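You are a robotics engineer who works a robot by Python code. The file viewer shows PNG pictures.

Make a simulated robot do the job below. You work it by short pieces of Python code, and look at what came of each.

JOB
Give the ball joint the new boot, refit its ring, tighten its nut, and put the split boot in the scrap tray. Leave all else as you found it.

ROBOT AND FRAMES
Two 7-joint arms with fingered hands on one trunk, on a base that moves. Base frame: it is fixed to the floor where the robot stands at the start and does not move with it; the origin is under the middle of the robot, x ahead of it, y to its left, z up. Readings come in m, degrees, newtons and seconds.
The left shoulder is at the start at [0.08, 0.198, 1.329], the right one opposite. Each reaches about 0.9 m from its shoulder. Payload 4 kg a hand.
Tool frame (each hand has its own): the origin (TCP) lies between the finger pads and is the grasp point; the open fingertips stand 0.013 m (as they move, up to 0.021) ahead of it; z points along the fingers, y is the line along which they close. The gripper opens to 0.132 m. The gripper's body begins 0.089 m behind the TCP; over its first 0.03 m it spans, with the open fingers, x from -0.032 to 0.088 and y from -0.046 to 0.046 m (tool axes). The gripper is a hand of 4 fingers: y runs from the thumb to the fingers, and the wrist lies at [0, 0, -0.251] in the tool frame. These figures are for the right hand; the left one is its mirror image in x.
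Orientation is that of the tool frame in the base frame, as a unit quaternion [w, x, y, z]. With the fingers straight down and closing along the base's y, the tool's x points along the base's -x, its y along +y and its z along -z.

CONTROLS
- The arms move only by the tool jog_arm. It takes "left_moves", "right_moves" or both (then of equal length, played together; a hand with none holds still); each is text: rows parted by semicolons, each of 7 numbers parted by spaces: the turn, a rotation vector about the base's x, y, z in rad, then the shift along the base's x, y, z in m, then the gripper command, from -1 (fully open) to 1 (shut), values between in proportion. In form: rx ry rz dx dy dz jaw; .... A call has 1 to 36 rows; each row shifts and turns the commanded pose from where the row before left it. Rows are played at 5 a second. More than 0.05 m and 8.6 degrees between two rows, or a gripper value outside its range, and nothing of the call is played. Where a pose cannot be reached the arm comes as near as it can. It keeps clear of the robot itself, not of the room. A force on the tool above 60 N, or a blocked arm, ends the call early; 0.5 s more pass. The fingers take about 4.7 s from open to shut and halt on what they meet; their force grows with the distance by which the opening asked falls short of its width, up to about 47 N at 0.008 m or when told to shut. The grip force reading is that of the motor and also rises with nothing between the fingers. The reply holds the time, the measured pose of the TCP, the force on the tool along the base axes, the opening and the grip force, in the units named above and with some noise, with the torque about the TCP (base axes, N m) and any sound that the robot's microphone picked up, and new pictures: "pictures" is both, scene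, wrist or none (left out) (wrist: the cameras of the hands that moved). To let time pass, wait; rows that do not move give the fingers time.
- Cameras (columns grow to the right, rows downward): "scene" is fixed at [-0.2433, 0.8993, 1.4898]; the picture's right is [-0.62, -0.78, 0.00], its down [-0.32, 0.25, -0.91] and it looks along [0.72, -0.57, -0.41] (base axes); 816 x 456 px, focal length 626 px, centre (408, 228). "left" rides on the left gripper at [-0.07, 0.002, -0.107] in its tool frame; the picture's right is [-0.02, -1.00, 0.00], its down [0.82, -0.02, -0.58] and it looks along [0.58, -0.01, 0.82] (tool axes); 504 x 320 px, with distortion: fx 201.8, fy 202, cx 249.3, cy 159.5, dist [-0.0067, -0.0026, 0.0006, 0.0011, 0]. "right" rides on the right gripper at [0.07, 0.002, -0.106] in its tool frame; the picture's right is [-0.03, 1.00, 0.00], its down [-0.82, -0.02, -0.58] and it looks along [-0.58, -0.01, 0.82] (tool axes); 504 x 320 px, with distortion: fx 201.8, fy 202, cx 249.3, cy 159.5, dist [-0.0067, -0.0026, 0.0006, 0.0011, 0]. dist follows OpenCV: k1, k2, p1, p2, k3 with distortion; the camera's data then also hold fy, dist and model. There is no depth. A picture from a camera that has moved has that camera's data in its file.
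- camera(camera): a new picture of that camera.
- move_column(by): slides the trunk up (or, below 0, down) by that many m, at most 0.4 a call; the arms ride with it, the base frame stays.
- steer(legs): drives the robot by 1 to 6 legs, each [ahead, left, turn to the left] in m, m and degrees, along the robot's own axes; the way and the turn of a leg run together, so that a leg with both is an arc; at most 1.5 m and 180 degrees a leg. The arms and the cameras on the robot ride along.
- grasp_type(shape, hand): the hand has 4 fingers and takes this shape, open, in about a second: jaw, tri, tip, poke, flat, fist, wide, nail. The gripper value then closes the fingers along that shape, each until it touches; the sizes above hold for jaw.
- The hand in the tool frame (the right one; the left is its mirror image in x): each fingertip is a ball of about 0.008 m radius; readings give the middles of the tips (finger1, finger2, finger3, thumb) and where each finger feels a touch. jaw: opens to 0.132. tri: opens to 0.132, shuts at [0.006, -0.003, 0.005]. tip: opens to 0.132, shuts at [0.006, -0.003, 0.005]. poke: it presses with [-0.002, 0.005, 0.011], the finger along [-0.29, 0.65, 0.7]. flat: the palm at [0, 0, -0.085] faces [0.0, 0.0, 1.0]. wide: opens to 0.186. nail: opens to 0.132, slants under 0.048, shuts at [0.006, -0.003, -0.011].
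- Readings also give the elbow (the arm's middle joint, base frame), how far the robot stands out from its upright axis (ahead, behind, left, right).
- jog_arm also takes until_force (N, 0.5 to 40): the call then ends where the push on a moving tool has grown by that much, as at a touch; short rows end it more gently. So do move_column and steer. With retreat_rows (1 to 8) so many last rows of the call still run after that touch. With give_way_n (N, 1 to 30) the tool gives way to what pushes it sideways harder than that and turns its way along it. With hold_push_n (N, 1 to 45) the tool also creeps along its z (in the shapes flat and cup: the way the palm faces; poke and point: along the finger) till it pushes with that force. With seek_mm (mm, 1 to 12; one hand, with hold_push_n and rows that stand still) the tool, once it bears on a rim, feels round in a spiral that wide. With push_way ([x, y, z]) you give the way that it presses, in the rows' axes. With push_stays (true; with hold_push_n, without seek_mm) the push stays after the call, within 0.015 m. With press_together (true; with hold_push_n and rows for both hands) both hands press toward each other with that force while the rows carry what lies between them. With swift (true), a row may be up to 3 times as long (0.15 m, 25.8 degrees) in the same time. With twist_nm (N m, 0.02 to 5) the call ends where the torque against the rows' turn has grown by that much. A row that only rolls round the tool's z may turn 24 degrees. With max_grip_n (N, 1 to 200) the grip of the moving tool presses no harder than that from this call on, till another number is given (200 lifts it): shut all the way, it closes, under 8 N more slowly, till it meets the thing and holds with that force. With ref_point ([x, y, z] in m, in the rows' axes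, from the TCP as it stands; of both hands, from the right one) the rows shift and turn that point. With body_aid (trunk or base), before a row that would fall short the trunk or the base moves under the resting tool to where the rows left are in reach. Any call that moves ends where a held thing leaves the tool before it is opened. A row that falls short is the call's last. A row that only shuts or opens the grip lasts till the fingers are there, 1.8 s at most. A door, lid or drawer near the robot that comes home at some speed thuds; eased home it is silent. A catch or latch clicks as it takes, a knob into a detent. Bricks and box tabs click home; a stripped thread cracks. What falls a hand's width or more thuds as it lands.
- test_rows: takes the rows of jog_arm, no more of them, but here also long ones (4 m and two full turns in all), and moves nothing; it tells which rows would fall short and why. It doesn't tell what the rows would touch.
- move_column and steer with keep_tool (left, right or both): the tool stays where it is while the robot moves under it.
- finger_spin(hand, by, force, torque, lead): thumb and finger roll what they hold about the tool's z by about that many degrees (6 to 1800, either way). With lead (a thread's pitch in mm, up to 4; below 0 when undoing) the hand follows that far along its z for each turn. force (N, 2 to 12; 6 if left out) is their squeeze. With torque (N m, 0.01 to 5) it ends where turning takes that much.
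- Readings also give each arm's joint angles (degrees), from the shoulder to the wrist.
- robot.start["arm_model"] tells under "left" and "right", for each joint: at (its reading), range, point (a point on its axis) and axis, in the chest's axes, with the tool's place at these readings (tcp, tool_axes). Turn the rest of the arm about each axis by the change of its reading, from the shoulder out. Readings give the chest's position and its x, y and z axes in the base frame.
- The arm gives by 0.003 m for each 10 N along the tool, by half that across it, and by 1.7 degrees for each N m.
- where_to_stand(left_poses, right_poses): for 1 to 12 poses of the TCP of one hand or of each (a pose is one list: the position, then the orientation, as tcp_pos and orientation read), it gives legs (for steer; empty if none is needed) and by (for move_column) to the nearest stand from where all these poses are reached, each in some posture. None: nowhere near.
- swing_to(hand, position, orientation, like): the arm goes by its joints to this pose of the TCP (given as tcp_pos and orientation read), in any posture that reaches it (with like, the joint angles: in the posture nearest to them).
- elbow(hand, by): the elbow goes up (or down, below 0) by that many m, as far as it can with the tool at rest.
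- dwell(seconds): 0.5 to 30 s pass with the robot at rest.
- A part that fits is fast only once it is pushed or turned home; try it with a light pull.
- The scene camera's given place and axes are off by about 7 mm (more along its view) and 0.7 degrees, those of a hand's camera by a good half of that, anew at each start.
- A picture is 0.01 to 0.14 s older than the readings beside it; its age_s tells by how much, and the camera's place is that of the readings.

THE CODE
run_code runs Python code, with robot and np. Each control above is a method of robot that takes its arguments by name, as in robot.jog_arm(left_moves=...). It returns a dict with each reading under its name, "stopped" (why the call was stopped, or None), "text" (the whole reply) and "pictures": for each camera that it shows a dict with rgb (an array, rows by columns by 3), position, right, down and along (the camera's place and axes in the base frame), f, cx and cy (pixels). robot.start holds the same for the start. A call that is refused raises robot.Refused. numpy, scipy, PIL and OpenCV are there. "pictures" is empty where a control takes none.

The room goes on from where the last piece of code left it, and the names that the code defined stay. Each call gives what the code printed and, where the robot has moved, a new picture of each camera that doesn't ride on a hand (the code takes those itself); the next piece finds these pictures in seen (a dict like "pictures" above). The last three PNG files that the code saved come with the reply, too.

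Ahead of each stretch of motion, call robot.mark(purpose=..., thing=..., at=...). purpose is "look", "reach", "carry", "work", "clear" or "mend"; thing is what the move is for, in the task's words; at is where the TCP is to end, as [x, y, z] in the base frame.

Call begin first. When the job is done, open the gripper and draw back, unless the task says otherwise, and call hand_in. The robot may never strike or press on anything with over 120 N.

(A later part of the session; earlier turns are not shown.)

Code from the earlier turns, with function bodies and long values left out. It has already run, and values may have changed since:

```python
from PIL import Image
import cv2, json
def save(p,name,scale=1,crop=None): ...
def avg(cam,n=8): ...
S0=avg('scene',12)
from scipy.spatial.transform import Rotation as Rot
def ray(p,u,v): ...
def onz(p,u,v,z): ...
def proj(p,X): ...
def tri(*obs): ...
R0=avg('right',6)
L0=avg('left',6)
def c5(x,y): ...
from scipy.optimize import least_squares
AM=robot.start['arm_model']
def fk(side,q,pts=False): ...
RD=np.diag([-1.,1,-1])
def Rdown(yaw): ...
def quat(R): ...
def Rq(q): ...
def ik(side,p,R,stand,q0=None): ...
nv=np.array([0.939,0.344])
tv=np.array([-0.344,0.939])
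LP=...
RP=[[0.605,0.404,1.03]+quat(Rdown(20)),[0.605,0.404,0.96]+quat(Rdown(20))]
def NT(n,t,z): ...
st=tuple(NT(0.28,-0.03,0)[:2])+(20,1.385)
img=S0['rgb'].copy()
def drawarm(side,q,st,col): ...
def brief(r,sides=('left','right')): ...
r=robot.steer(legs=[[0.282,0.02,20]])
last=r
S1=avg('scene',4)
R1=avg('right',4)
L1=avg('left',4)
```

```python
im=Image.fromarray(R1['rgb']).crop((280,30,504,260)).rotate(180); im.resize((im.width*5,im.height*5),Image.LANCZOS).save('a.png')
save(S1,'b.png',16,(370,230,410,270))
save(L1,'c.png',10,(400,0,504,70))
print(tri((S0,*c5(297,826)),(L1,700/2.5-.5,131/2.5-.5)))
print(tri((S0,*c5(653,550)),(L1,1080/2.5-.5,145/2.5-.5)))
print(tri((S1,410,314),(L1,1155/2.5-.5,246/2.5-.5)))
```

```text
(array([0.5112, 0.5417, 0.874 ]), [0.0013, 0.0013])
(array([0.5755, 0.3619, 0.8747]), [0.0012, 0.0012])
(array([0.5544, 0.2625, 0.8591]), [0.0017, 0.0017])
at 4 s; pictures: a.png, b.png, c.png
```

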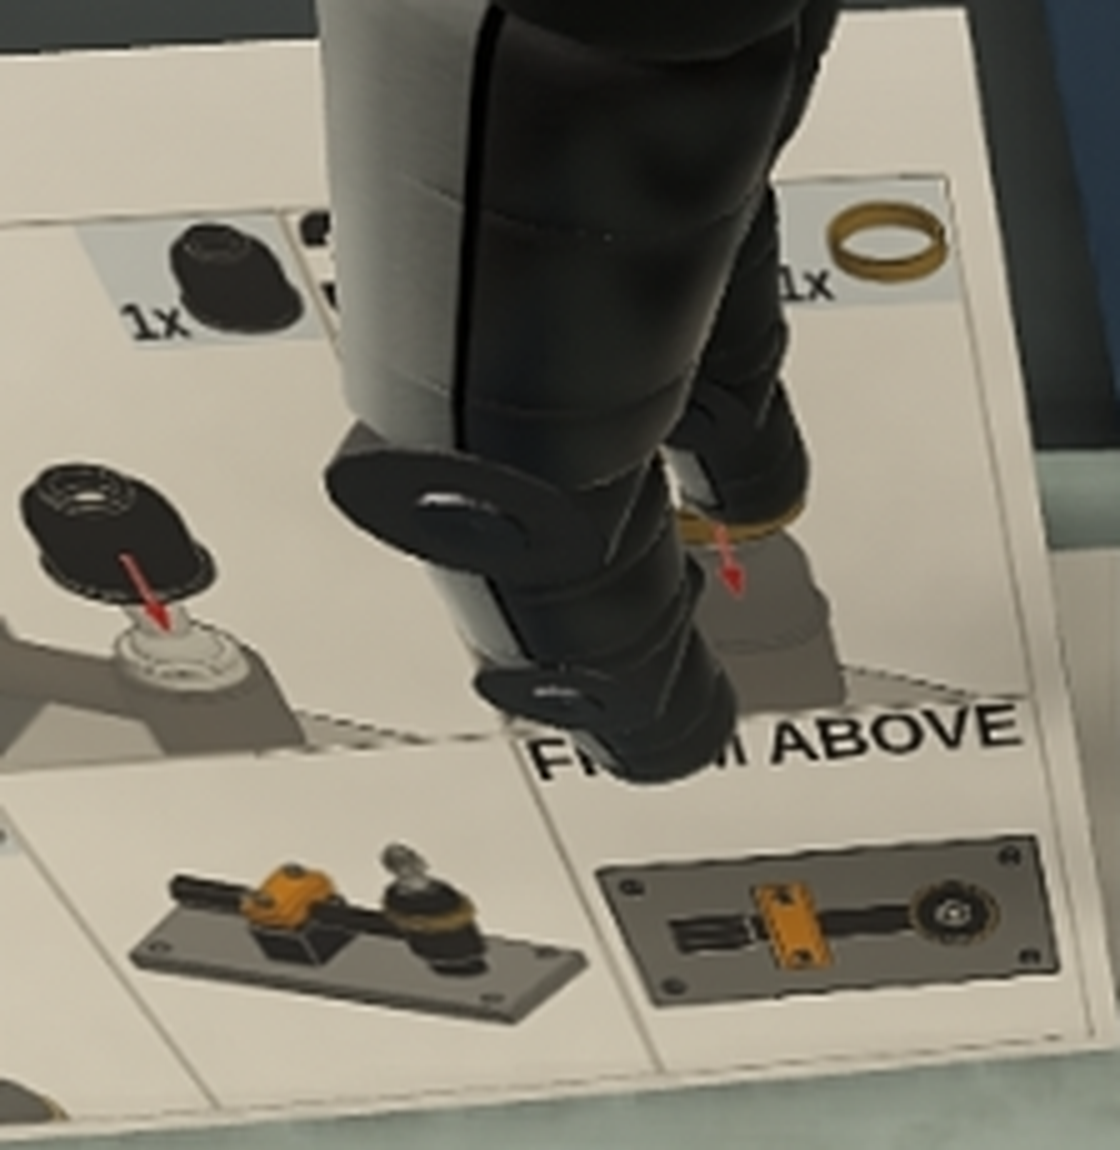

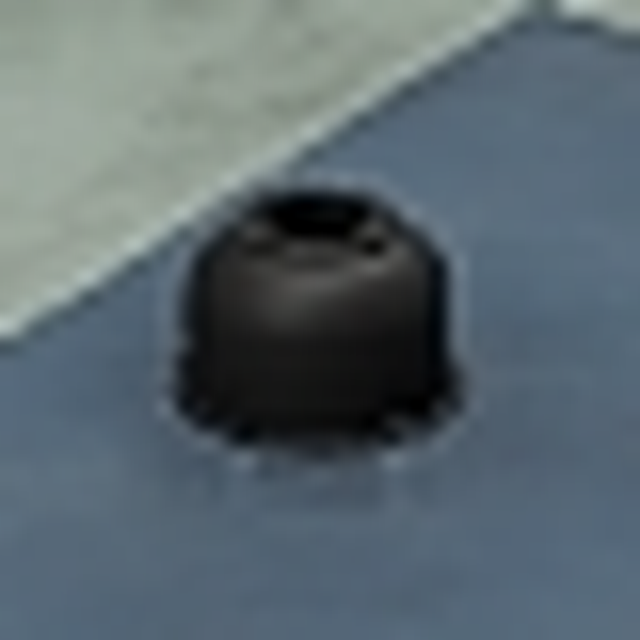

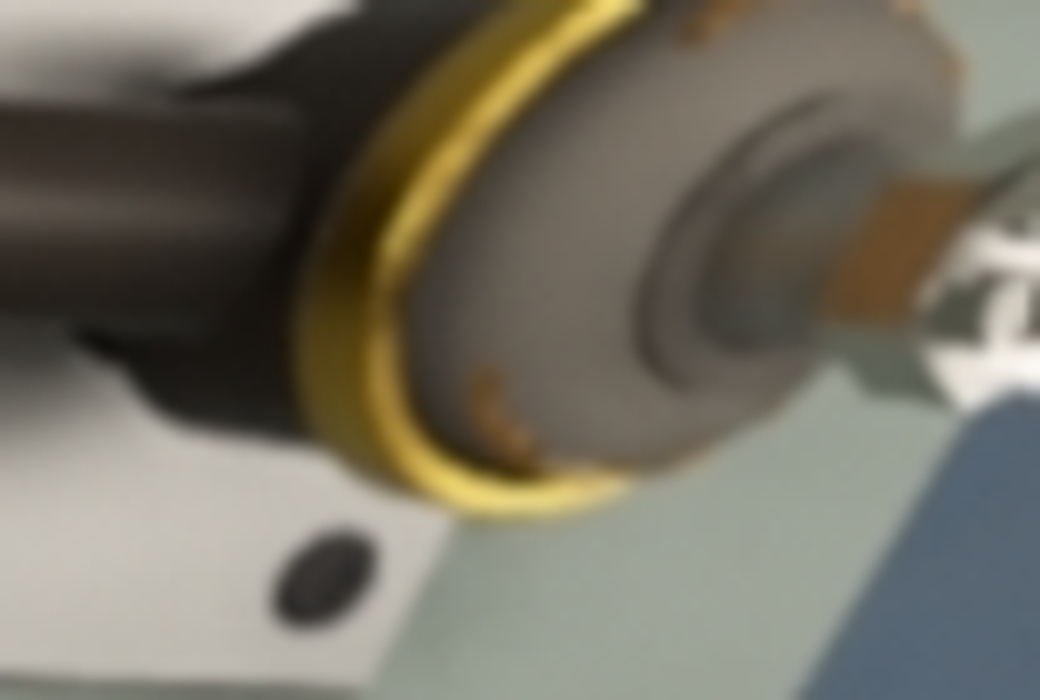

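```python
JAW={'left':-1.0,'right':-1.0}
def jw(op): return float(np.clip(1-2*op/0.132,-1,1))
def pose(s,r=None):
    r=r or last; return np.array(r[s+'_tcp_pos']),Rq(r[s+'_orientation'])
def path(p0,R0,j0,p1,R1,j1,n,via=None,ease=True):
    s=np.linspace(0,1,n+1); e=(0.5*s+0.5*(3*s**2-2*s**3)) if ease else s
    C=np.array([p0]+list(via or [])+[p1],float)
    def bez(u):
        Q=C.copy()
        while len(Q)>1: Q=Q[:-1]*(1-u)+Q[1:]*u
        return Q[0]
    U=np.linspace(0,1,200); B=np.array([bez(u) for u in U]); Ls=np.r_[0,np.cumsum(np.linalg.norm(np.diff(B,axis=0),axis=1))]
    P=np.array([bez(np.interp(x*Ls[-1],Ls,U)) for x in e]) if Ls[-1]>1e-9 else np.array([p0]*(n+1))
    rv=Rot.from_matrix(R1@R0.T).as_rotvec()
    return [np.r_[rv*(e[i+1]-e[i]),P[i+1]-P[i],j0+(j1-j0)*min(1,s[i+1]*1.5)] for i in range(n)]
def txt(rows): return '; '.join(' '.join('%.5f'%v for v in row) for row in rows)
def plan(s,p,R=None,j=None,n=8,via=None,ease=True):
    p0,R0=pose(s); j=JAW[s] if j is None else j
    return path(p0,R0,JAW[s],np.array(p,float),R0 if R is None else R,j,n,via,ease)
def play(left=None,right=None,test=False,**kw):
    global last
    a={}
    if left is not None: a['left_moves']=txt(left)
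    if right is not None: a['right_moves']=txt(right)
    if test: print(robot.test_rows(**a)['text']); return
    r=robot.jog_arm(**a,**kw); last=r
    if left is not None: JAW['left']=float(left[-1][6])
    if right is not None: JAW['right']=float(right[-1][6])
    brief(r,[s for s,v in (('left',left),('right',right)) if v is not None]); extra(r); return r
KNOWN=set(robot.start.keys())
def extra(r):
    for line in r['text'].split('\n'):
        if line.split(':')[0] not in KNOWN: print('   >>',line)
rl=plan('left',NT(0.69,0.44,1.04),Rdown(-70),jw(0.09),15)
rr=plan('right',NT(0.83,-0.13,1.05),Rdown(80),jw(0.06),15)
play(rl,rr,test=True)
```

```text
every row is in reach
left fingertips at the last pose, as now bent (base frame): [[0.57, 0.658, 1.036], [0.558, 0.692, 1.036], [0.419, 0.642, 1.036], [0.431, 0.608, 1.036]]
right fingertips at the last pose, as now bent (base frame): [[0.745, 0.158, 1.047], [0.751, 0.193, 1.047], [0.897, 0.168, 1.047], [0.891, 0.132, 1.047]]
at 4 s; pictures: scene
```

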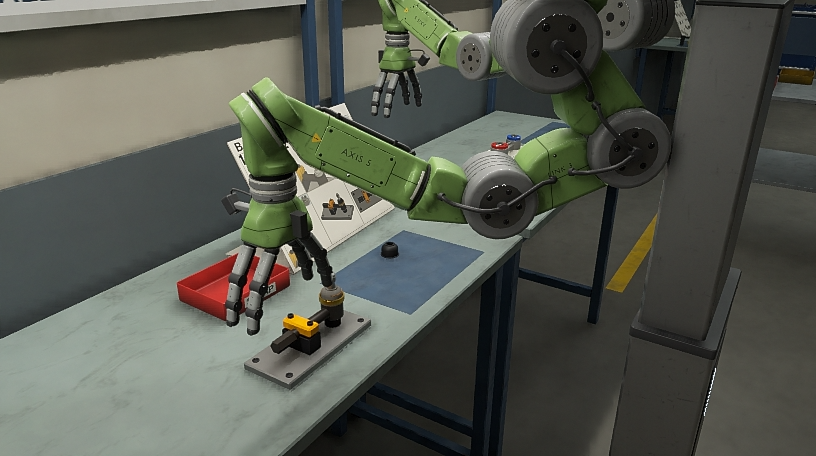

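```python
robot.mark(purpose='reach',thing='nut',at=[0.603,0.405,0.972])
r=robot.grasp_type(shape='tip',hand='right'); last=r; print(r['right_fingertips'])
rl=plan('left',NT(0.69,0.44,1.04),Rdown(-70),jw(0.09),14)
rr=plan('right',NT(0.82,-0.13,1.05),Rdown(85),jw(0.07),14)
r=play(rl,rr); print(r['right_fingertips'],r['left_fingertips'])
def shot(s,n=6):
    ps=[];acc=0
    rs=[robot.camera(camera=s) for i in range(n)]
    q=dict(rs[-1]['pictures'][s]); q['rgb']=np.mean([x['pictures'][s]['rgb'] for x in rs],axis=0).round().astype(np.uint8)
    for k in ('position','right','down','along'): q[k]=np.mean([x['pictures'][s][k] for x in rs],axis=0)
    if s!='scene':
        q['tcp'],q['R']=pose(s); q['tips']=np.array(last[s+'_fingertips'])
    return q
print(robot.camera(camera='right').keys())
R2=shot('right');S2=shot('scene');L2=shot('left')
save(R2,'a.png',2.5);save(L2,'b.png',2.5)
```

```text
[[0.0183, 0.074, 0.0056], [-0.0182, 0.0738, 0.0052], [-0.0181, -0.0732, 0.0058], [0.0182, -0.0751, 0.0043]]
t 8.9 stopped: None
  left [0.4966, 0.651, 1.0398] yaw/tilt [-70.2  -0.1  -0.2] F [-0.3, -0.2, -0.3] T [0.02, -0.01, 0.02] open 0.0892 gf 0.0 q [39.7, -9.8, 75.3, 50.6, 68.2, -157.1, 28.3]
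  right [0.8117, 0.159, 1.0506] yaw/tilt [85.2  0.4  0.1] F [0.1, 0.8, -0.5] T [0.0, -0.03, 0.01] open 0.0693 gf 0.1 q [-11.9, 5.1, 61.6, 51.0, 107.3, 162.6, -36.1]
   >> left joints allow a turn about the tool's z of: [200.0, -160.0]
   >> right joints allow a turn about the tool's z of: [210.0, -160.0]
[[0.0175, 0.0421, 0.0052], [-0.0185, 0.0426, 0.0046], [-0.0182, -0.0423, 0.0054], [0.018, -0.0434, 0.0045]] [[-0.0184, 0.0523, 0.0043], [0.018, 0.0529, 0.0048], [0.0181, -0.0539, 0.0049], [-0.0186, -0.0522, 0.0049]]
dict_keys(['stopped', 'text', 'taken', 'pictures'])
at 9 s; pictures: scene, a.png, b.png
```

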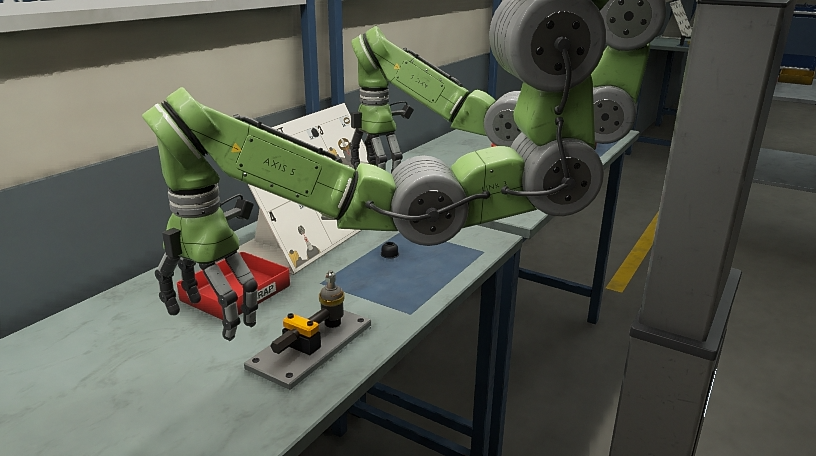

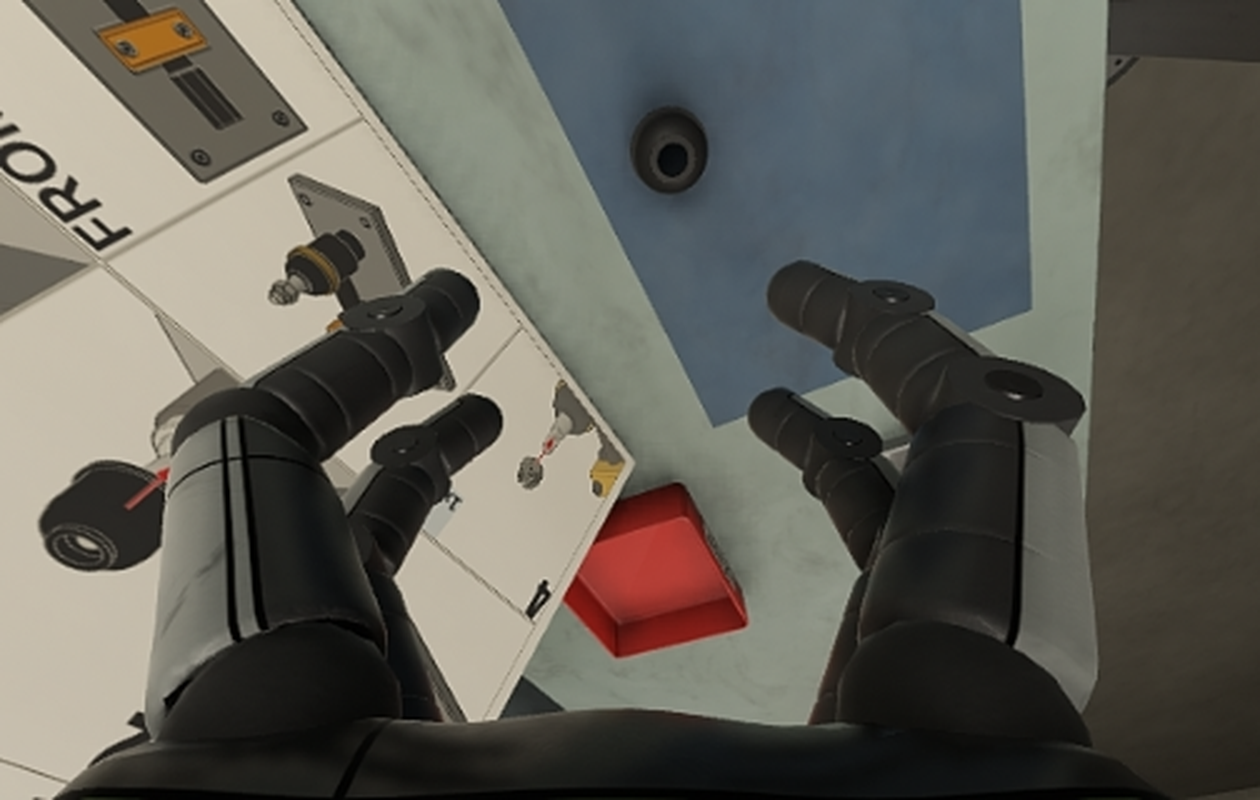

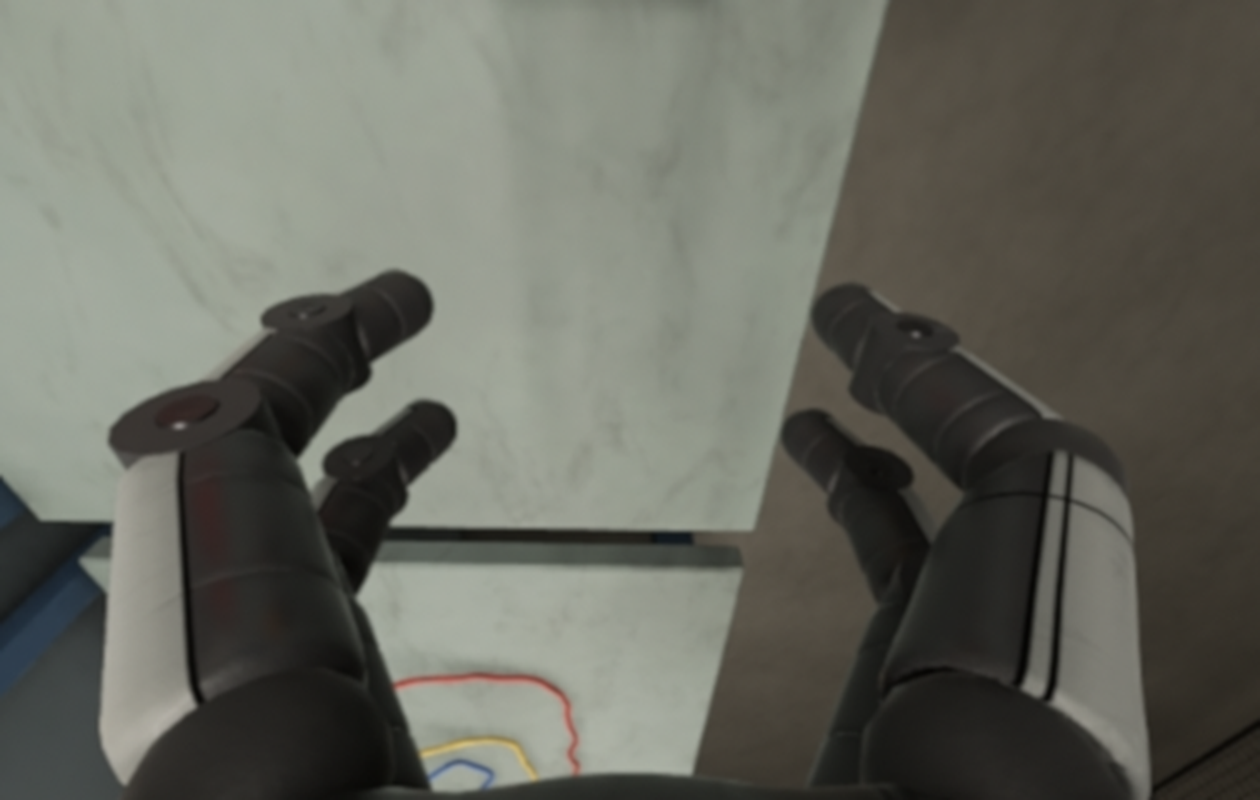

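```python
print(last['right_shape'])
rr=plan('right',NT(0.715,0.115,1.012),Rdown(110),jw(0.034),10)
play(right=rr,test=True)
r=play(right=rr); print(r['right_fingertips'])
R3=shot('right');S3=shot('scene')
save(R3,'a.png',2.5);save(S3,'b.png',5,(270,170,430,350))
```

```text
tip
every row is in reach
right fingertips at the last pose, as now bent (base frame): [[0.598, 0.323, 1.008], [0.586, 0.357, 1.008], [0.667, 0.386, 1.008], [0.679, 0.352, 1.008]]
t 11.4 stopped: None
  right [0.6323, 0.3559, 1.0143] yaw/tilt [109.8  -0.3   0.1] F [-0.4, 0.1, -0.2] T [-0.01, -0.01, 0.0] open 0.0351 gf 0.0 q [-43.9, 13.5, 45.0, 55.3, 117.8, 150.1, -18.1]
   >> right joints allow a turn about the tool's z of: [200.0, -170.0]
[[0.0172, 0.025, 0.0046], [-0.0184, 0.0243, 0.0048], [-0.0178, -0.0248, 0.0046], [0.0185, -0.0254, 0.0052]]
at 11 s; pictures: scene, a.png, b.png
```

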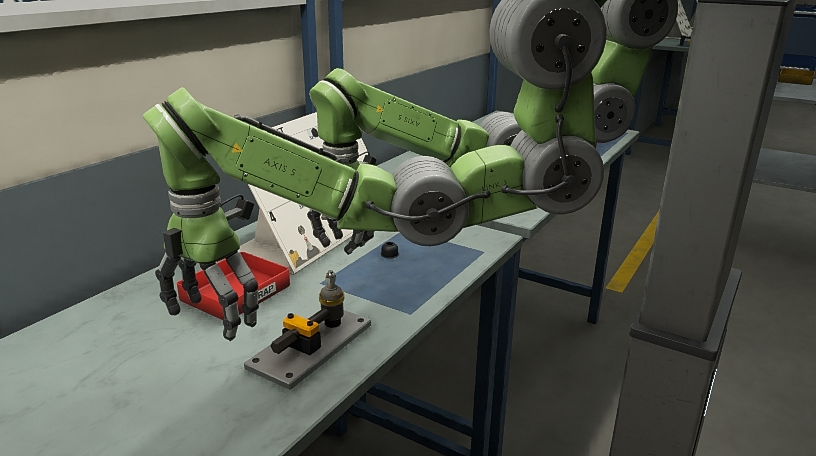

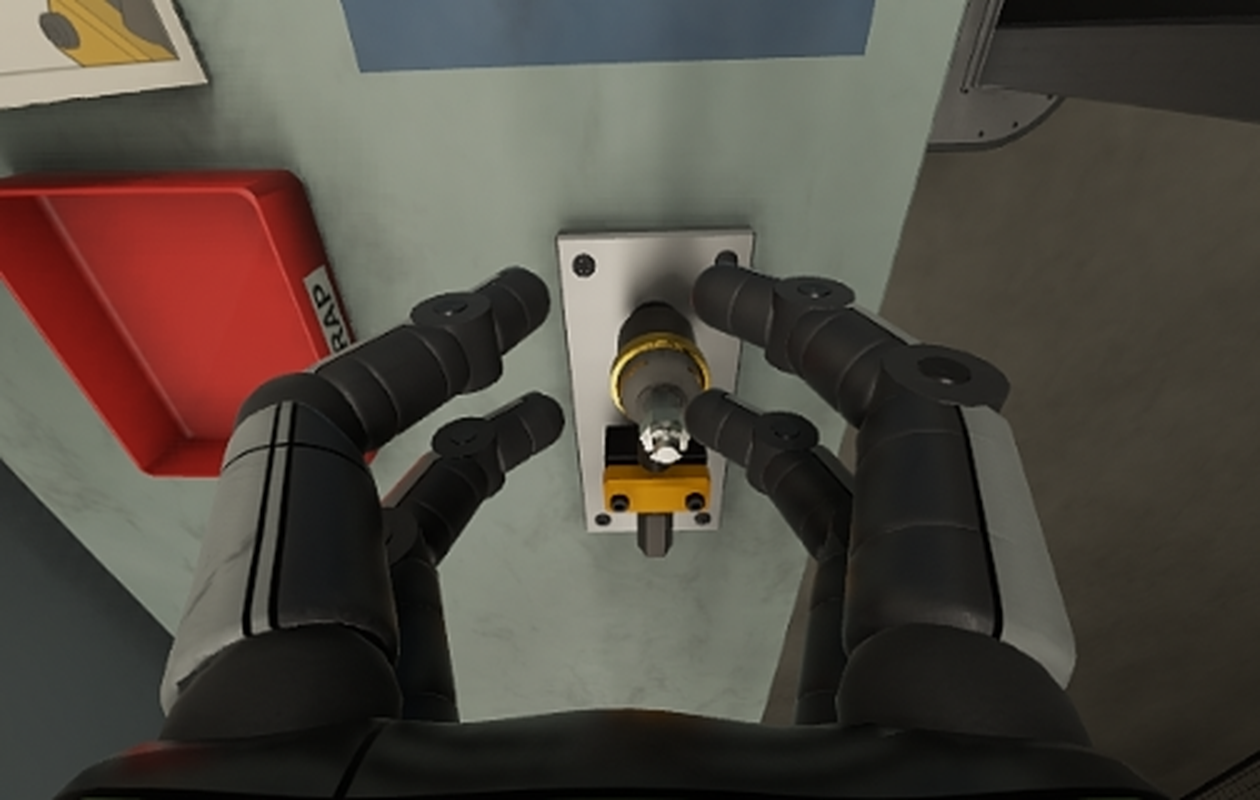

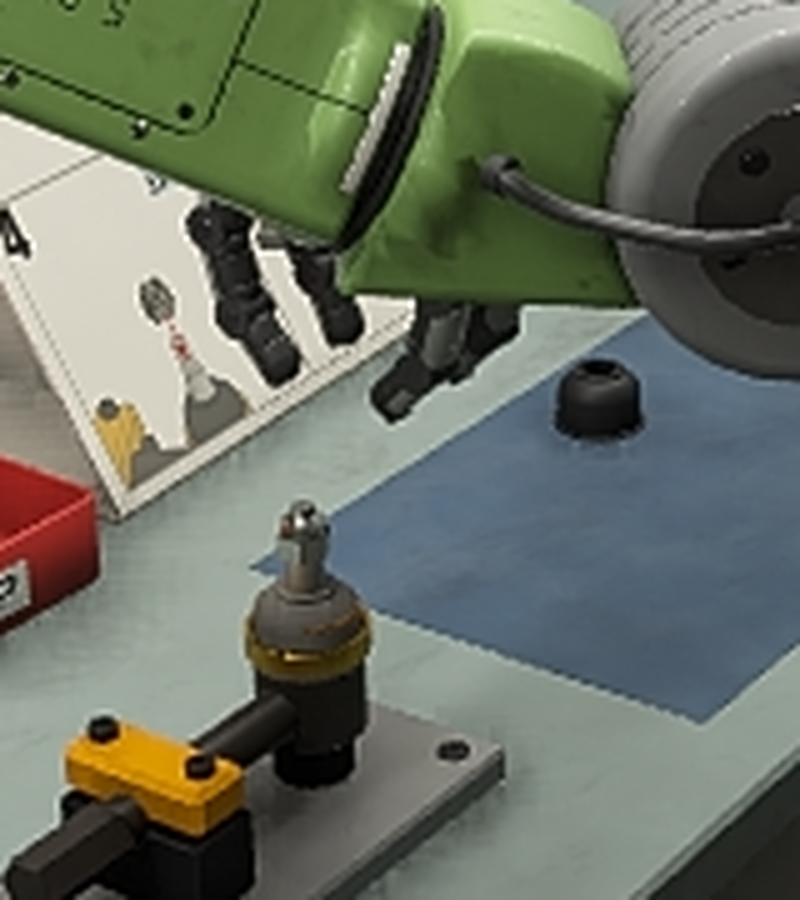

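```python
from PIL import ImageDraw
def zoom(p,name,crop,sc,pts=None,gamma=1.0,grid=10,lines=None):
    a=(255*(p['rgb']/255.)**gamma).astype(np.uint8)
    im=Image.fromarray(a).crop(crop); im=im.resize((im.width*sc,im.height*sc),Image.BICUBIC); d=ImageDraw.Draw(im)
    T=lambda u,v:((u+0.5-crop[0])*sc,(v+0.5-crop[1])*sc)
    if grid:
        for u in range(-(-crop[0]//grid)*grid,crop[2],grid): x=T(u,0)[0]; d.line([x,0,x,8],fill=(0,255,0)); d.text((x+2,8),str(u),fill=(0,255,0))
        for v in range(-(-crop[1]//grid)*grid,crop[3],grid): y=T(0,v)[1]; d.line([0,y,8,y],fill=(0,255,0)); d.text((10,y-5),str(v),fill=(0,255,0))
    if pts is not None:
        for u,v in np.atleast_2d(pts): x,y=T(u,v); d.ellipse([x-1.5,y-1.5,x+1.5,y+1.5],fill=(255,0,255))
    for L in (lines or []): d.line([T(*x) for x in L],fill=(0,255,255),width=1)
    im.save(name)
zoom(R3,'a.png',(235,110,295,195),12,gamma=0.8)
tipsW=lambda p:p['tips']@p['R'].T+p['tcp']
zoom(R3,'b.png',(190,85,320,225),8,proj(R3,tipsW(R3)),gamma=0.7)
zoom(S3,'c.png',(305,220,365,335),10,proj(S3,tipsW(R3)),gamma=0.7)
```

```text
at 11 s; pictures: a.png, b.png, c.png
```

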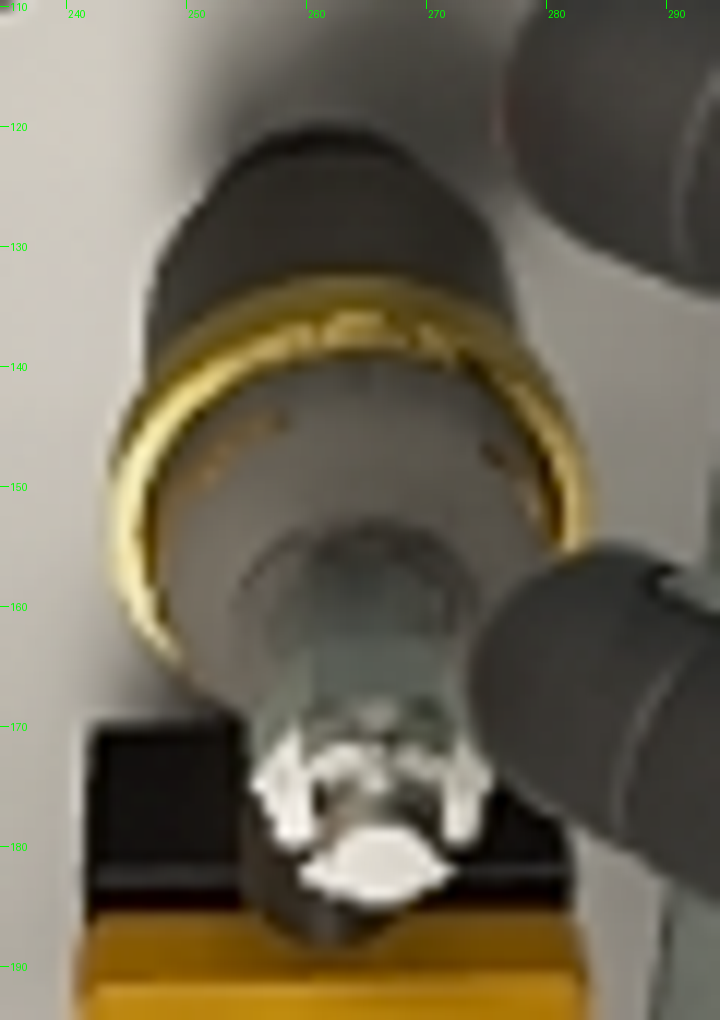

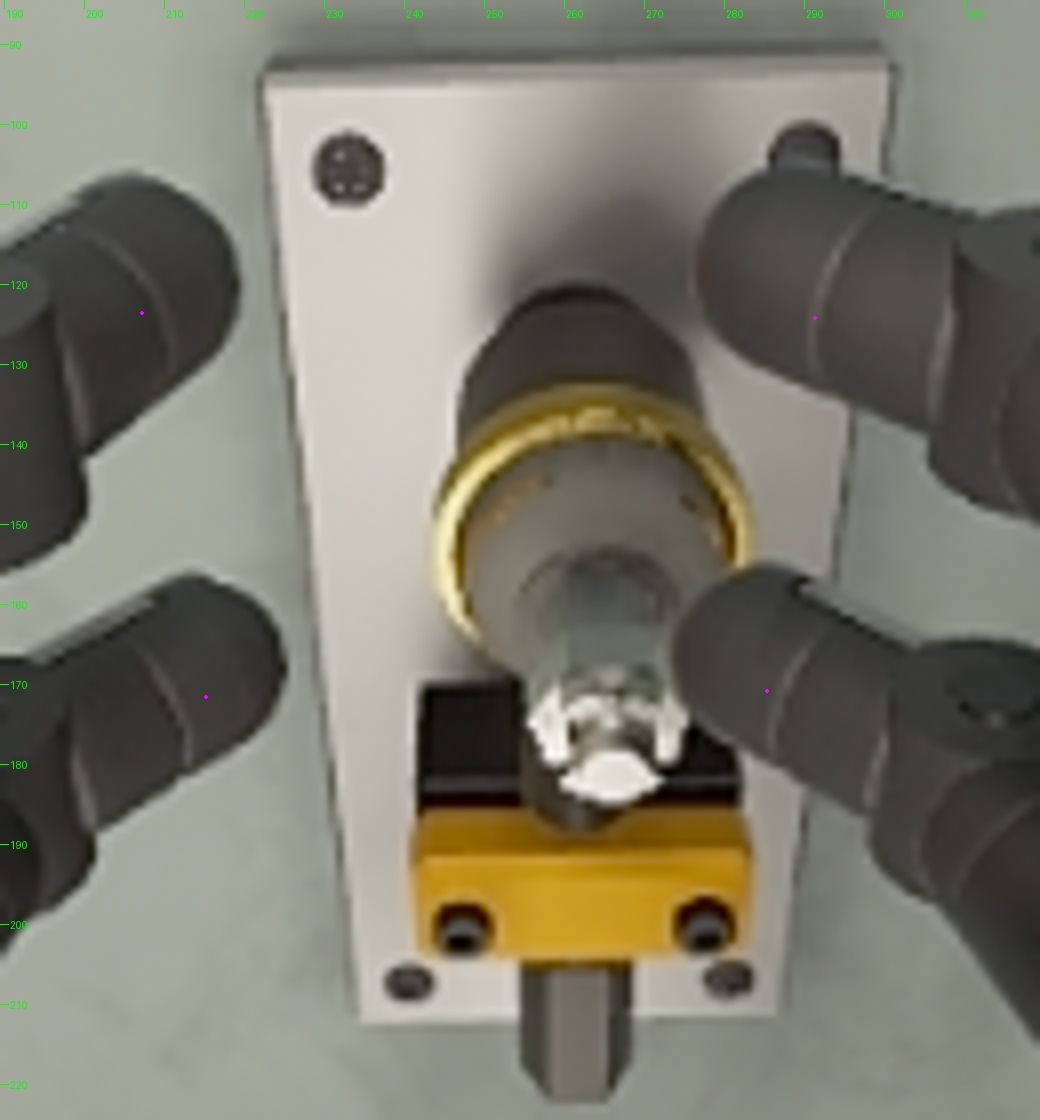

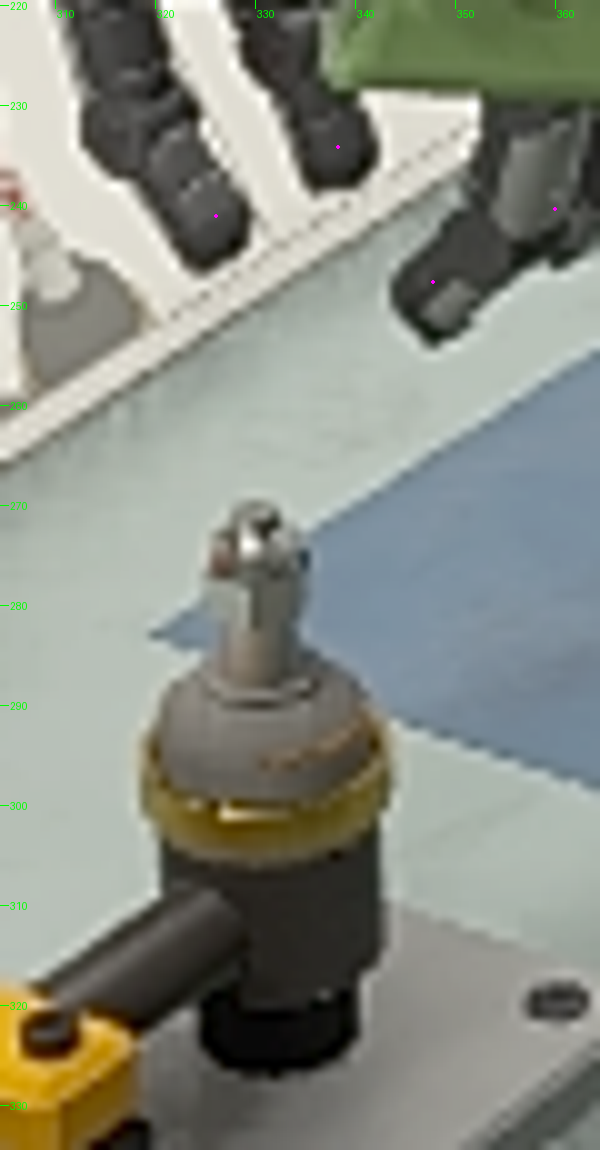

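```python
for p,s,rr_ in ((R0,'right',robot.start),(L0,'left',robot.start)):
    p['tcp'],p['R']=pose(s,rr_); p['tips']=np.array(rr_[s+'_fingertips'])
def h(x,y): return (x/2.5-.5,y/2.5-.5)
PICS={'S0':S0,'S1':S1,'S2':S2,'S3':S3,'R0':R0,'R1':R1,'R2':R2,'R3':R3,'L0':L0,'L1':L1,'L2':L2}
OBS=[('mA','S3',(319.2,283.0)),('mA','R2',h(715,428)),('mA','R3',h(361,72)),
('mB','S3',(410.5,314.3)),('mB','R2',h(1032,308)),('mB','R3',h(865,53)),('mB','L1',h(1155,246)),
('mC','S3',(484.3,251.7)),('mC','R0',(486.3,66.5)),('mD','S1',(403,230)),('mD','R0',(458.8,175.4)),
('s1','S3',(360.3,319.6)),('s1','R3',(290,103.8)),('s1','L1',(432,57.5)),('s2','R3',(233,105.6)),
('s3','S3',c5(297,826)),('s3','R3',(280.5,206.7)),('s3','L1',h(700,131)),('s4','S3',c5(128,751)),('s4','R3',(240.6,207.3)),
('bl','S3',c5(320,315)),('bl','R2',h(634,461)),('bl','R3',h(209,81)),('br','S0',(394,206.5)),('br','R1',h(699,127)),('tr','S0',(344,103)),('tr','R1',h(778,646)),
('k1','S3',(309.4,322.6)),('k1','R3',(277.8,201.3)),('k1','L1',h(907,113)),('k2','S3',c5(303,524)),('k2','R3',(247.2,201.6)),
('tc','L1',h(74,281)),('tc','L2',h(754,530))]
def sheet(obs,name,w=12,sc=7,cols=7):
    n=len(obs); W=2*w*sc; out=Image.new('RGB',(cols*W,-(-n//cols)*W))
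    for i,(l,k,(u,v)) in enumerate(obs):
        c=(int(round(u))-w,int(round(v))-w,int(round(u))+w,int(round(v))+w)
        im=Image.fromarray((255*(PICS[k]['rgb']/255.)**0.75).astype(np.uint8)).crop(c).resize((W,W),Image.BICUBIC); d=ImageDraw.Draw(im)
        x,y=(u+.5-c[0])*sc,(v+.5-c[1])*sc; d.ellipse([x-1.5,y-1.5,x+1.5,y+1.5],fill=(255,0,255)); d.text((2,2),l+' '+k,fill=(0,255,0))
        out.paste(im,((i%cols)*W,(i//cols)*W))
    out.save(name)
sheet(OBS,'a.png')
zoom(L2,'b.png',(130,95,370,205),5,proj(L2,tipsW(L2)),gamma=0.7)
zoom(R2,'c.png',(150,90,350,195),6,proj(R2,tipsW(R2)),gamma=0.7)
```

```text
at 11 s; pictures: a.png, b.png, c.png
```

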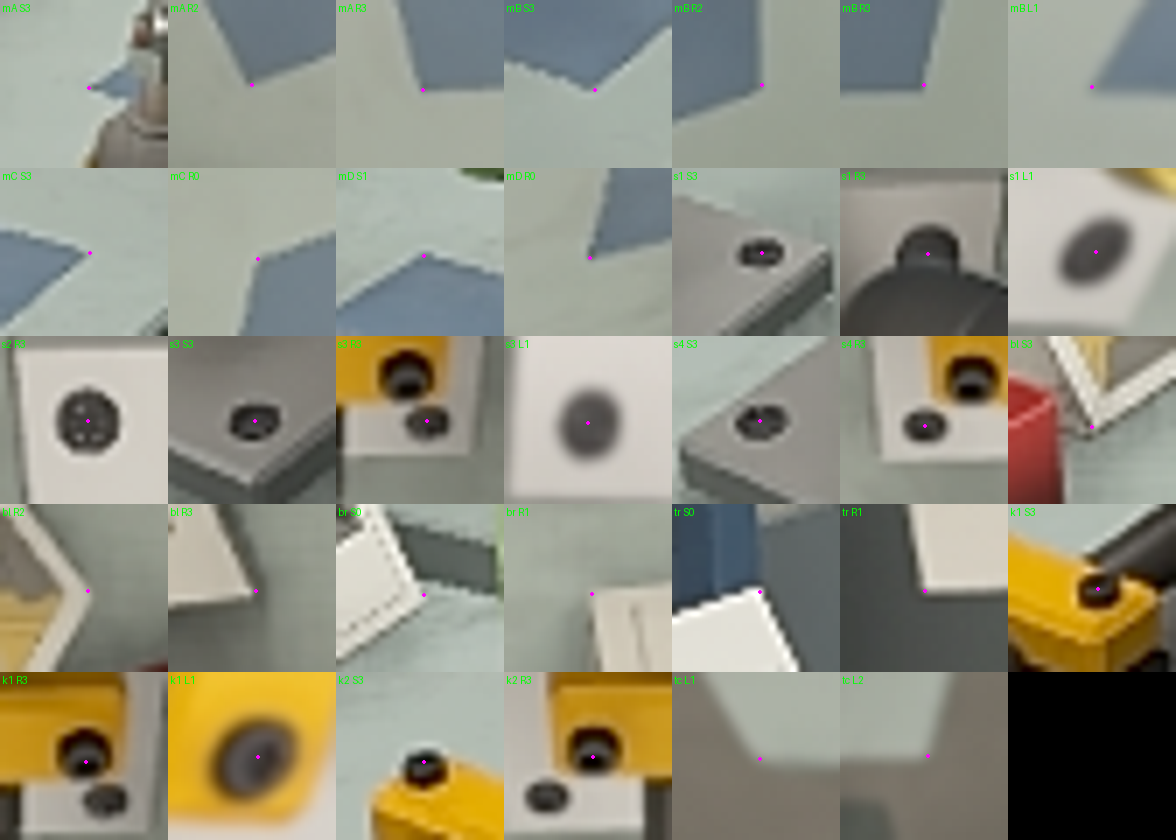

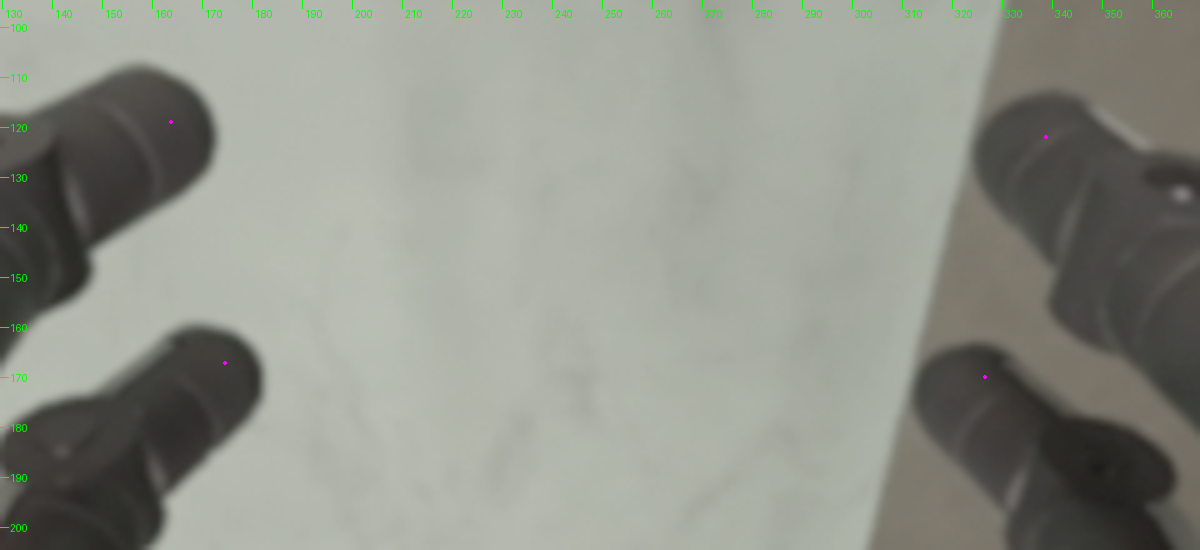

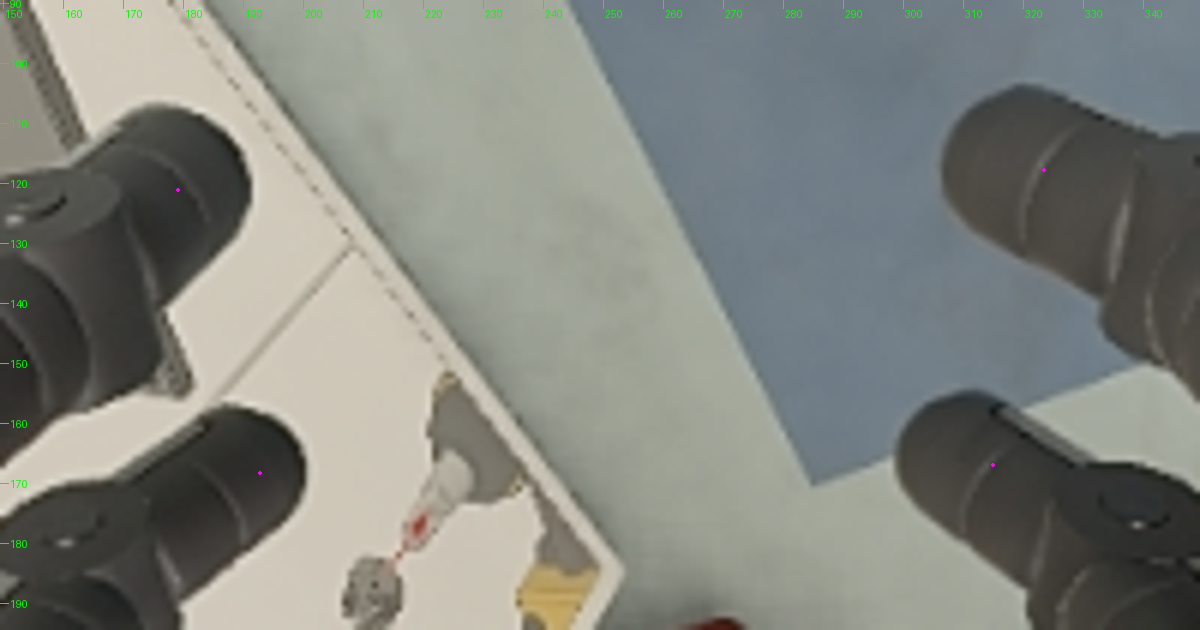

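```python
for i in range(3):
    c=robot.camera(camera='right'); p=c['pictures']['right']; print(p['position'],p['along'],c['text'],c['taken'])
def camR(p): return np.array([p['right'],p['down'],p['along']]).T
for k in ('R0','R2','R3','L0','L2'):
    p=PICS[k]; print(k,p['position'],p['R'].T@(p['position']-p['tcp']),(p['R'].T@camR(p)).T.ravel())
```

```text
[0.6545 0.2896 1.1206] [-0.1787  0.5465 -0.8181] taken 
[0.6545 0.2896 1.1206] [-0.1787  0.5465 -0.8181] taken 
[0.6545 0.2896 1.1206] [-0.1787  0.5465 -0.8181] taken 
R0 [ 0.6023 -0.3801  1.1698] [ 0.0682  0.0014 -0.1065] [-0.0233  0.9997 -0.0005 -0.8156 -0.0194 -0.5783 -0.5782 -0.013   0.8157]
R2 [0.8069 0.0915 1.1566] [ 0.0675 -0.0001 -0.1061] [-0.0276  0.9996  0.0022 -0.815  -0.0213 -0.5791 -0.5789 -0.0178  0.8153]
R3 [0.6545 0.2896 1.1206] [ 0.07    0.001  -0.1062] [-0.0222  0.9997 -0.0006 -0.8175 -0.0186 -0.5756 -0.5755 -0.0123  0.8176]
L0 [0.4219 0.3987 1.0944] [-0.0703  0.002  -0.1067] [-0.0246 -0.9998 -0.0015  0.8176 -0.0192 -0.5754  0.5752 -0.0154  0.8178]
L2 [0.5223 0.5877 1.1472] [-0.0687  0.0028 -0.1071] [-0.0239 -0.9997 -0.0012  0.8164 -0.0189 -0.577   0.577  -0.0147  0.8166]
at 11 s; pictures: none, as the robot has not moved
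```

```python
for i in range(3):
    r=robot.dwell(seconds=0.5); last=r
    p=robot.camera(camera='right')['pictures']['right']; t_,R_=pose('right')
    pl=robot.camera(camera='left')['pictures']['left']; tl,Rl=pose('left')
    print(t_,r['right_orientation'],p['position'],R_.T@(p['position']-t_),p['along'],'|',tl,Rl.T@(pl['position']-tl),r['chest position'])
a=robot.camera(camera='right')['pictures']['right']['rgb'].astype(float);b=robot.camera(camera='right')['pictures']['right']['rgb'].astype(float)
print(np.std(a-b), np.std(a-R3['rgb']))
print(cv2.phaseCorrelate(a[120:220,235:272].mean(2),R3['rgb'][120:220,235:272].mean(2)))
```

```text
[0.6318 0.3557 1.0141] [-0.002, 0.818, -0.575, 0.002] [0.6549 0.2903 1.1217] [ 0.0695 -0.0002 -0.1075] [-0.1782  0.5475 -0.8176] | [0.4959 0.6508 1.0397] [-0.069   0.003  -0.1071] [0.2697, 0.0712, 1.3961]
[0.632  0.3557 1.0141] [-0.002, 0.818, -0.575, 0.002] [0.655  0.2903 1.1217] [ 0.0694 -0.0001 -0.1075] [-0.1783  0.5475 -0.8176] | [0.496  0.6508 1.0397] [-0.0691  0.0031 -0.1071] [0.2699, 0.0711, 1.3961]
[0.632  0.3556 1.0141] [-0.002, 0.818, -0.575, 0.002] [0.655  0.2903 1.1216] [ 0.0693 -0.0001 -0.1074] [-0.1783  0.5475 -0.8176] | [0.496  0.6507 1.0397] [-0.069   0.0032 -0.1071] [0.2699, 0.0711, 1.3961]
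1.3192911603261046 3.9121921148067647
((0.07970985397087915, 0.1410099081319771), 0.92857207461489)
at 13 s; pictures: scene
```

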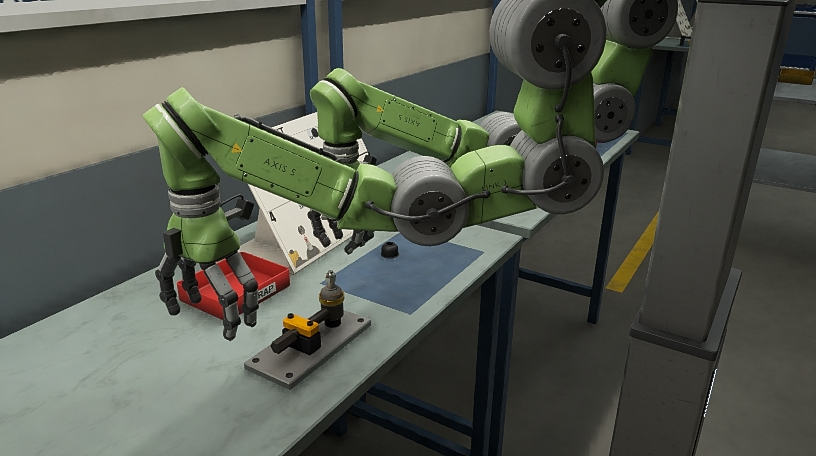

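```python
R3b=shot('right'); PICS['R3b']=R3b
def orth(M): U,_,V=np.linalg.svd(M); return U@V
NOM={'R':(np.array([0.0697,0.0017,-0.1063]),orth(np.mean([PICS[k]['R'].T@camR(PICS[k]) for k in ('R0','R2','R3','R3b')],axis=0))),
     'L':(np.array([-0.0697,0.0022,-0.1069]),orth(np.mean([PICS[k]['R'].T@camR(PICS[k]) for k in ('L0','L2')],axis=0)))}
R1['tcp'],R1['R']=np.array([1.0301,-0.0627,1.1226]),Rq([-0.002,-0.173,0.985,0.0]); L1['tcp'],L1['R']=np.array([0.4652,0.56,1.0459]),Rq([-0.002,-0.173,0.985,0.001])
def toolpose(p,c):
    Rc=orth(camR(p))@NOM[c][1].T; Rm=orth(Rc+p['R']); tc=p['position']-Rm@NOM[c][0]
    return (tc+p['tcp'])/2,Rm
CAL={'S':np.zeros(6),'R':np.zeros(6),'L':np.zeros(6)}
def cal(p,c,d=None,e=np.zeros(6)):
    d=CAL[c] if d is None else d; q=dict(p)
    if c=='S':
        Rc=Rot.from_rotvec(d[3:]).as_matrix()@orth(camR(p)); q['position']=p['position']+d[:3]
    else:
        t,R=toolpose(p,c); t=t+e[:3]; R=Rot.from_rotvec(e[3:]).as_matrix()@R
        Rc=R@Rot.from_rotvec(d[3:]).as_matrix()@NOM[c][1]; q['position']=t+R@(NOM[c][0]+d[:3]); q['tcp'],q['R']=t,R
    q['right'],q['down'],q['along']=Rc.T; return q
OBS=[o for o in OBS if o[0] not in ('s2',)]
# fingertip ball centres read off the silhouettes: (picture, hand picture giving the pose, tip in tool frame, pixel)
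def tp(x,y): return np.array([x*0.018,y,0.005])
TOBS=[('R3','R3',tp(1,-.0252),(206.2,119.5)),('R3','R3',tp(1,.0252),(289.6,118.7)),('R3','R3',tp(-1,-.0252),(213.9,167.7)),('R3','R3',tp(-1,.0252),(285,166.2)),
('R2','R2',tp(1,-.0426),(177.4,120.0)),('R2','R2',tp(1,.0426),(320.2,116.9)),('R2','R2',tp(-1,-.0426),(188.6,168.1)),('R2','R2',tp(-1,.0426),(310.6,165.7)),
('L2','L2',tp(-1,.0528),(158.2,120.7)),('L2','L2',tp(-1,-.0528),(338.8,126)),('L2','L2',tp(1,.0528),(170,170.6)),('L2','L2',tp(1,-.0528),(324.4,174.3)),
('S3','R3',tp(-1,-.0252),(324.9,242.0)),('S3','R3',tp(1,-.0252),(337.8,234.1)),('S3','R3',tp(-1,.0252),(348,249.3))]
def BA(verbose=True):
    LM=sorted({o[0] for o in OBS}); HP=sorted({o[1] for o in OBS if o[1][0]!='S'}|{o[1] for o in TOBS})
    X0=np.array([tri(*[(PICS[k],*uv) for l2,k,uv in OBS if l2==l])[0] for l in LM])
    def unpack(x): return dict(zip('SRL',x[:18].reshape(3,6))),dict(zip(HP,x[18:18+6*len(HP)].reshape(-1,6))),dict(zip(LM,x[18+6*len(HP):].reshape(-1,3)))
    def f(x):
        D,E,X=unpack(x); C={k:cal(PICS[k],k[0],D[k[0]],E.get(k,np.zeros(6))) for k in {o[1] for o in OBS}|{o[0] for o in TOBS}|set(HP)}
        res=[(proj(C[k],X[l])-uv)/0.5 for l,k,uv in OBS]
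        res+=[(proj(C[k],C[k2]['tcp']+C[k2]['R']@t)-uv)/1.0 for k,k2,t,uv in TOBS]
        res+=[D['S']/np.r_[[0.008]*3,[0.012]*3],D['R']/np.r_[[0.003]*3,[0.006]*3],D['L']/np.r_[[0.003]*3,[0.006]*3]]
        res+=[E[k]/np.r_[[0.0005]*3,[0.002]*3] for k in HP]
        res+=[np.array([X[a][2]-X[b][2] for a,b in (('mA','mB'),('mB','mC'),('mC','mD'),('s1','s3'),('s3','s4'),('k1','k2'))])/0.0002]
        return np.concatenate(res)
    s=least_squares(f,np.r_[np.zeros(18+6*len(HP)),X0.ravel()],x_scale=0.001,loss='soft_l1')
    D,E,X=unpack(s.x); CAL.update(D)
    if verbose:
        print('rms',np.sqrt(np.mean(s.fun**2)))
        for k in D: print(k,D[k][:3]*1000,np.degrees(D[k][3:]))
        for k in E: print(k,E[k][:3]*1000,np.degrees(E[k][3:]))
        for l in LM: print(l,X[l])
        print(s.fun[2*len(OBS):2*len(OBS)+2*len(TOBS)].round(1))
    return E,X
E,X=BA()
C=lambda k:cal(PICS[k],k[0],None,E.get(k,np.zeros(6)))
print('stud top',tri((C('R3'),266,181.3),(C('S3'),330.3,271.2)))
print('ring top centre',tri((C('R3'),263.8,153.3),(C('S3'),331,295)))
```

```text
rms 0.38468315679727705
S [ 5.1153 -8.9622  0.4018] [-0.4477  0.4933  0.5694]
R [-1.6237  0.2455 -1.5171] [ 0.0255 -0.0257 -0.1436]
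L [ 1.2106 -0.1374  3.5631] [ 0.2387 -0.1499 -0.3133]
L1 [ 0.1283  0.0246 -0.0047] [-0.0235 -0.0256  0.0071]
L2 [-0.0106  0.0088  0.0166] [0.0048 0.005  0.0004]
R0 [-0.0574 -0.0321 -0.0424] [-0.0184  0.0075  0.02  ]
R1 [-0.0228 -0.0094 -0.0709] [-0.0037  0.0043  0.0003]
R2 [0.0608 0.1156 0.0538] [ 0.0263 -0.0011 -0.0281]
R3 [-0.1141 -0.0823  0.0457] [-0.0197  0.0089  0.0256]
bl [0.8252 0.3612 0.8627]
br [ 0.991  -0.0247  0.8673]
k1 [0.5504 0.4761 0.9269]
k2 [0.5904 0.4903 0.927 ]
mA [0.762  0.3372 0.8591]
mB [0.556  0.2606 0.8591]
mC [ 0.6662 -0.0397  0.8591]
mD [0.8716 0.0366 0.8591]
s1 [0.5771 0.3594 0.8733]
s3 [0.5116 0.5384 0.8733]
s4 [0.5797 0.5635 0.8733]
tc [0.2889 0.867  0.8473]
tr [1.1286 0.0347 1.1245]
[-0.   0.4  0.5 -0.5 -0.4 -0.4  0.2 -0.   0.1  0.5 -0.9  0.7  0.4 -0.3
 -0.5  0.  -0.   0.9  0.   0.   0.2 -0.1 -0.3 -0.7  0.9 -0.7  0.4  0.2
  0.2 -1.1]
stud top (array([0.5986, 0.4052, 0.9787]), [0.0006, 0.0006])
ring top centre (array([0.5985, 0.4054, 0.9313]), [0.0001, 0.0001])
at 13 s; pictures: none, as the robot has not moved
```

```python
J=np.array([0.5986,0.4053])
def circ(c,z,r,n=48,a0=0): a=np.linspace(0,2*np.pi,n+1)+np.radians(a0); return np.c_[c[0]+r*np.cos(a),c[1]+r*np.sin(a),np.full(n+1,z)]
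M=[circ(J,0.9313,0.0213),circ(J,0.9233,0.0213),circ(J,0.9475,0.0098),circ(J,0.961,0.0085,6,-40),circ(J,0.971,0.0085,6,-40),circ(J,0.9787,0.004)]
zoom(C('R3'),'a.png',(235,110,295,195),12,lines=[proj(C('R3'),m) for m in M],gamma=0.8)
zoom(C('S3'),'b.png',(310,262,355,320),18,lines=[proj(C('S3'),m) for m in M],gamma=0.8)
zoom(C('L1'),'c.png',(400,0,520,70),10,lines=[proj(C('L1'),m) for m in M],gamma=0.8)
```

```text
at 13 s; pictures: a.png, b.png, c.png
```

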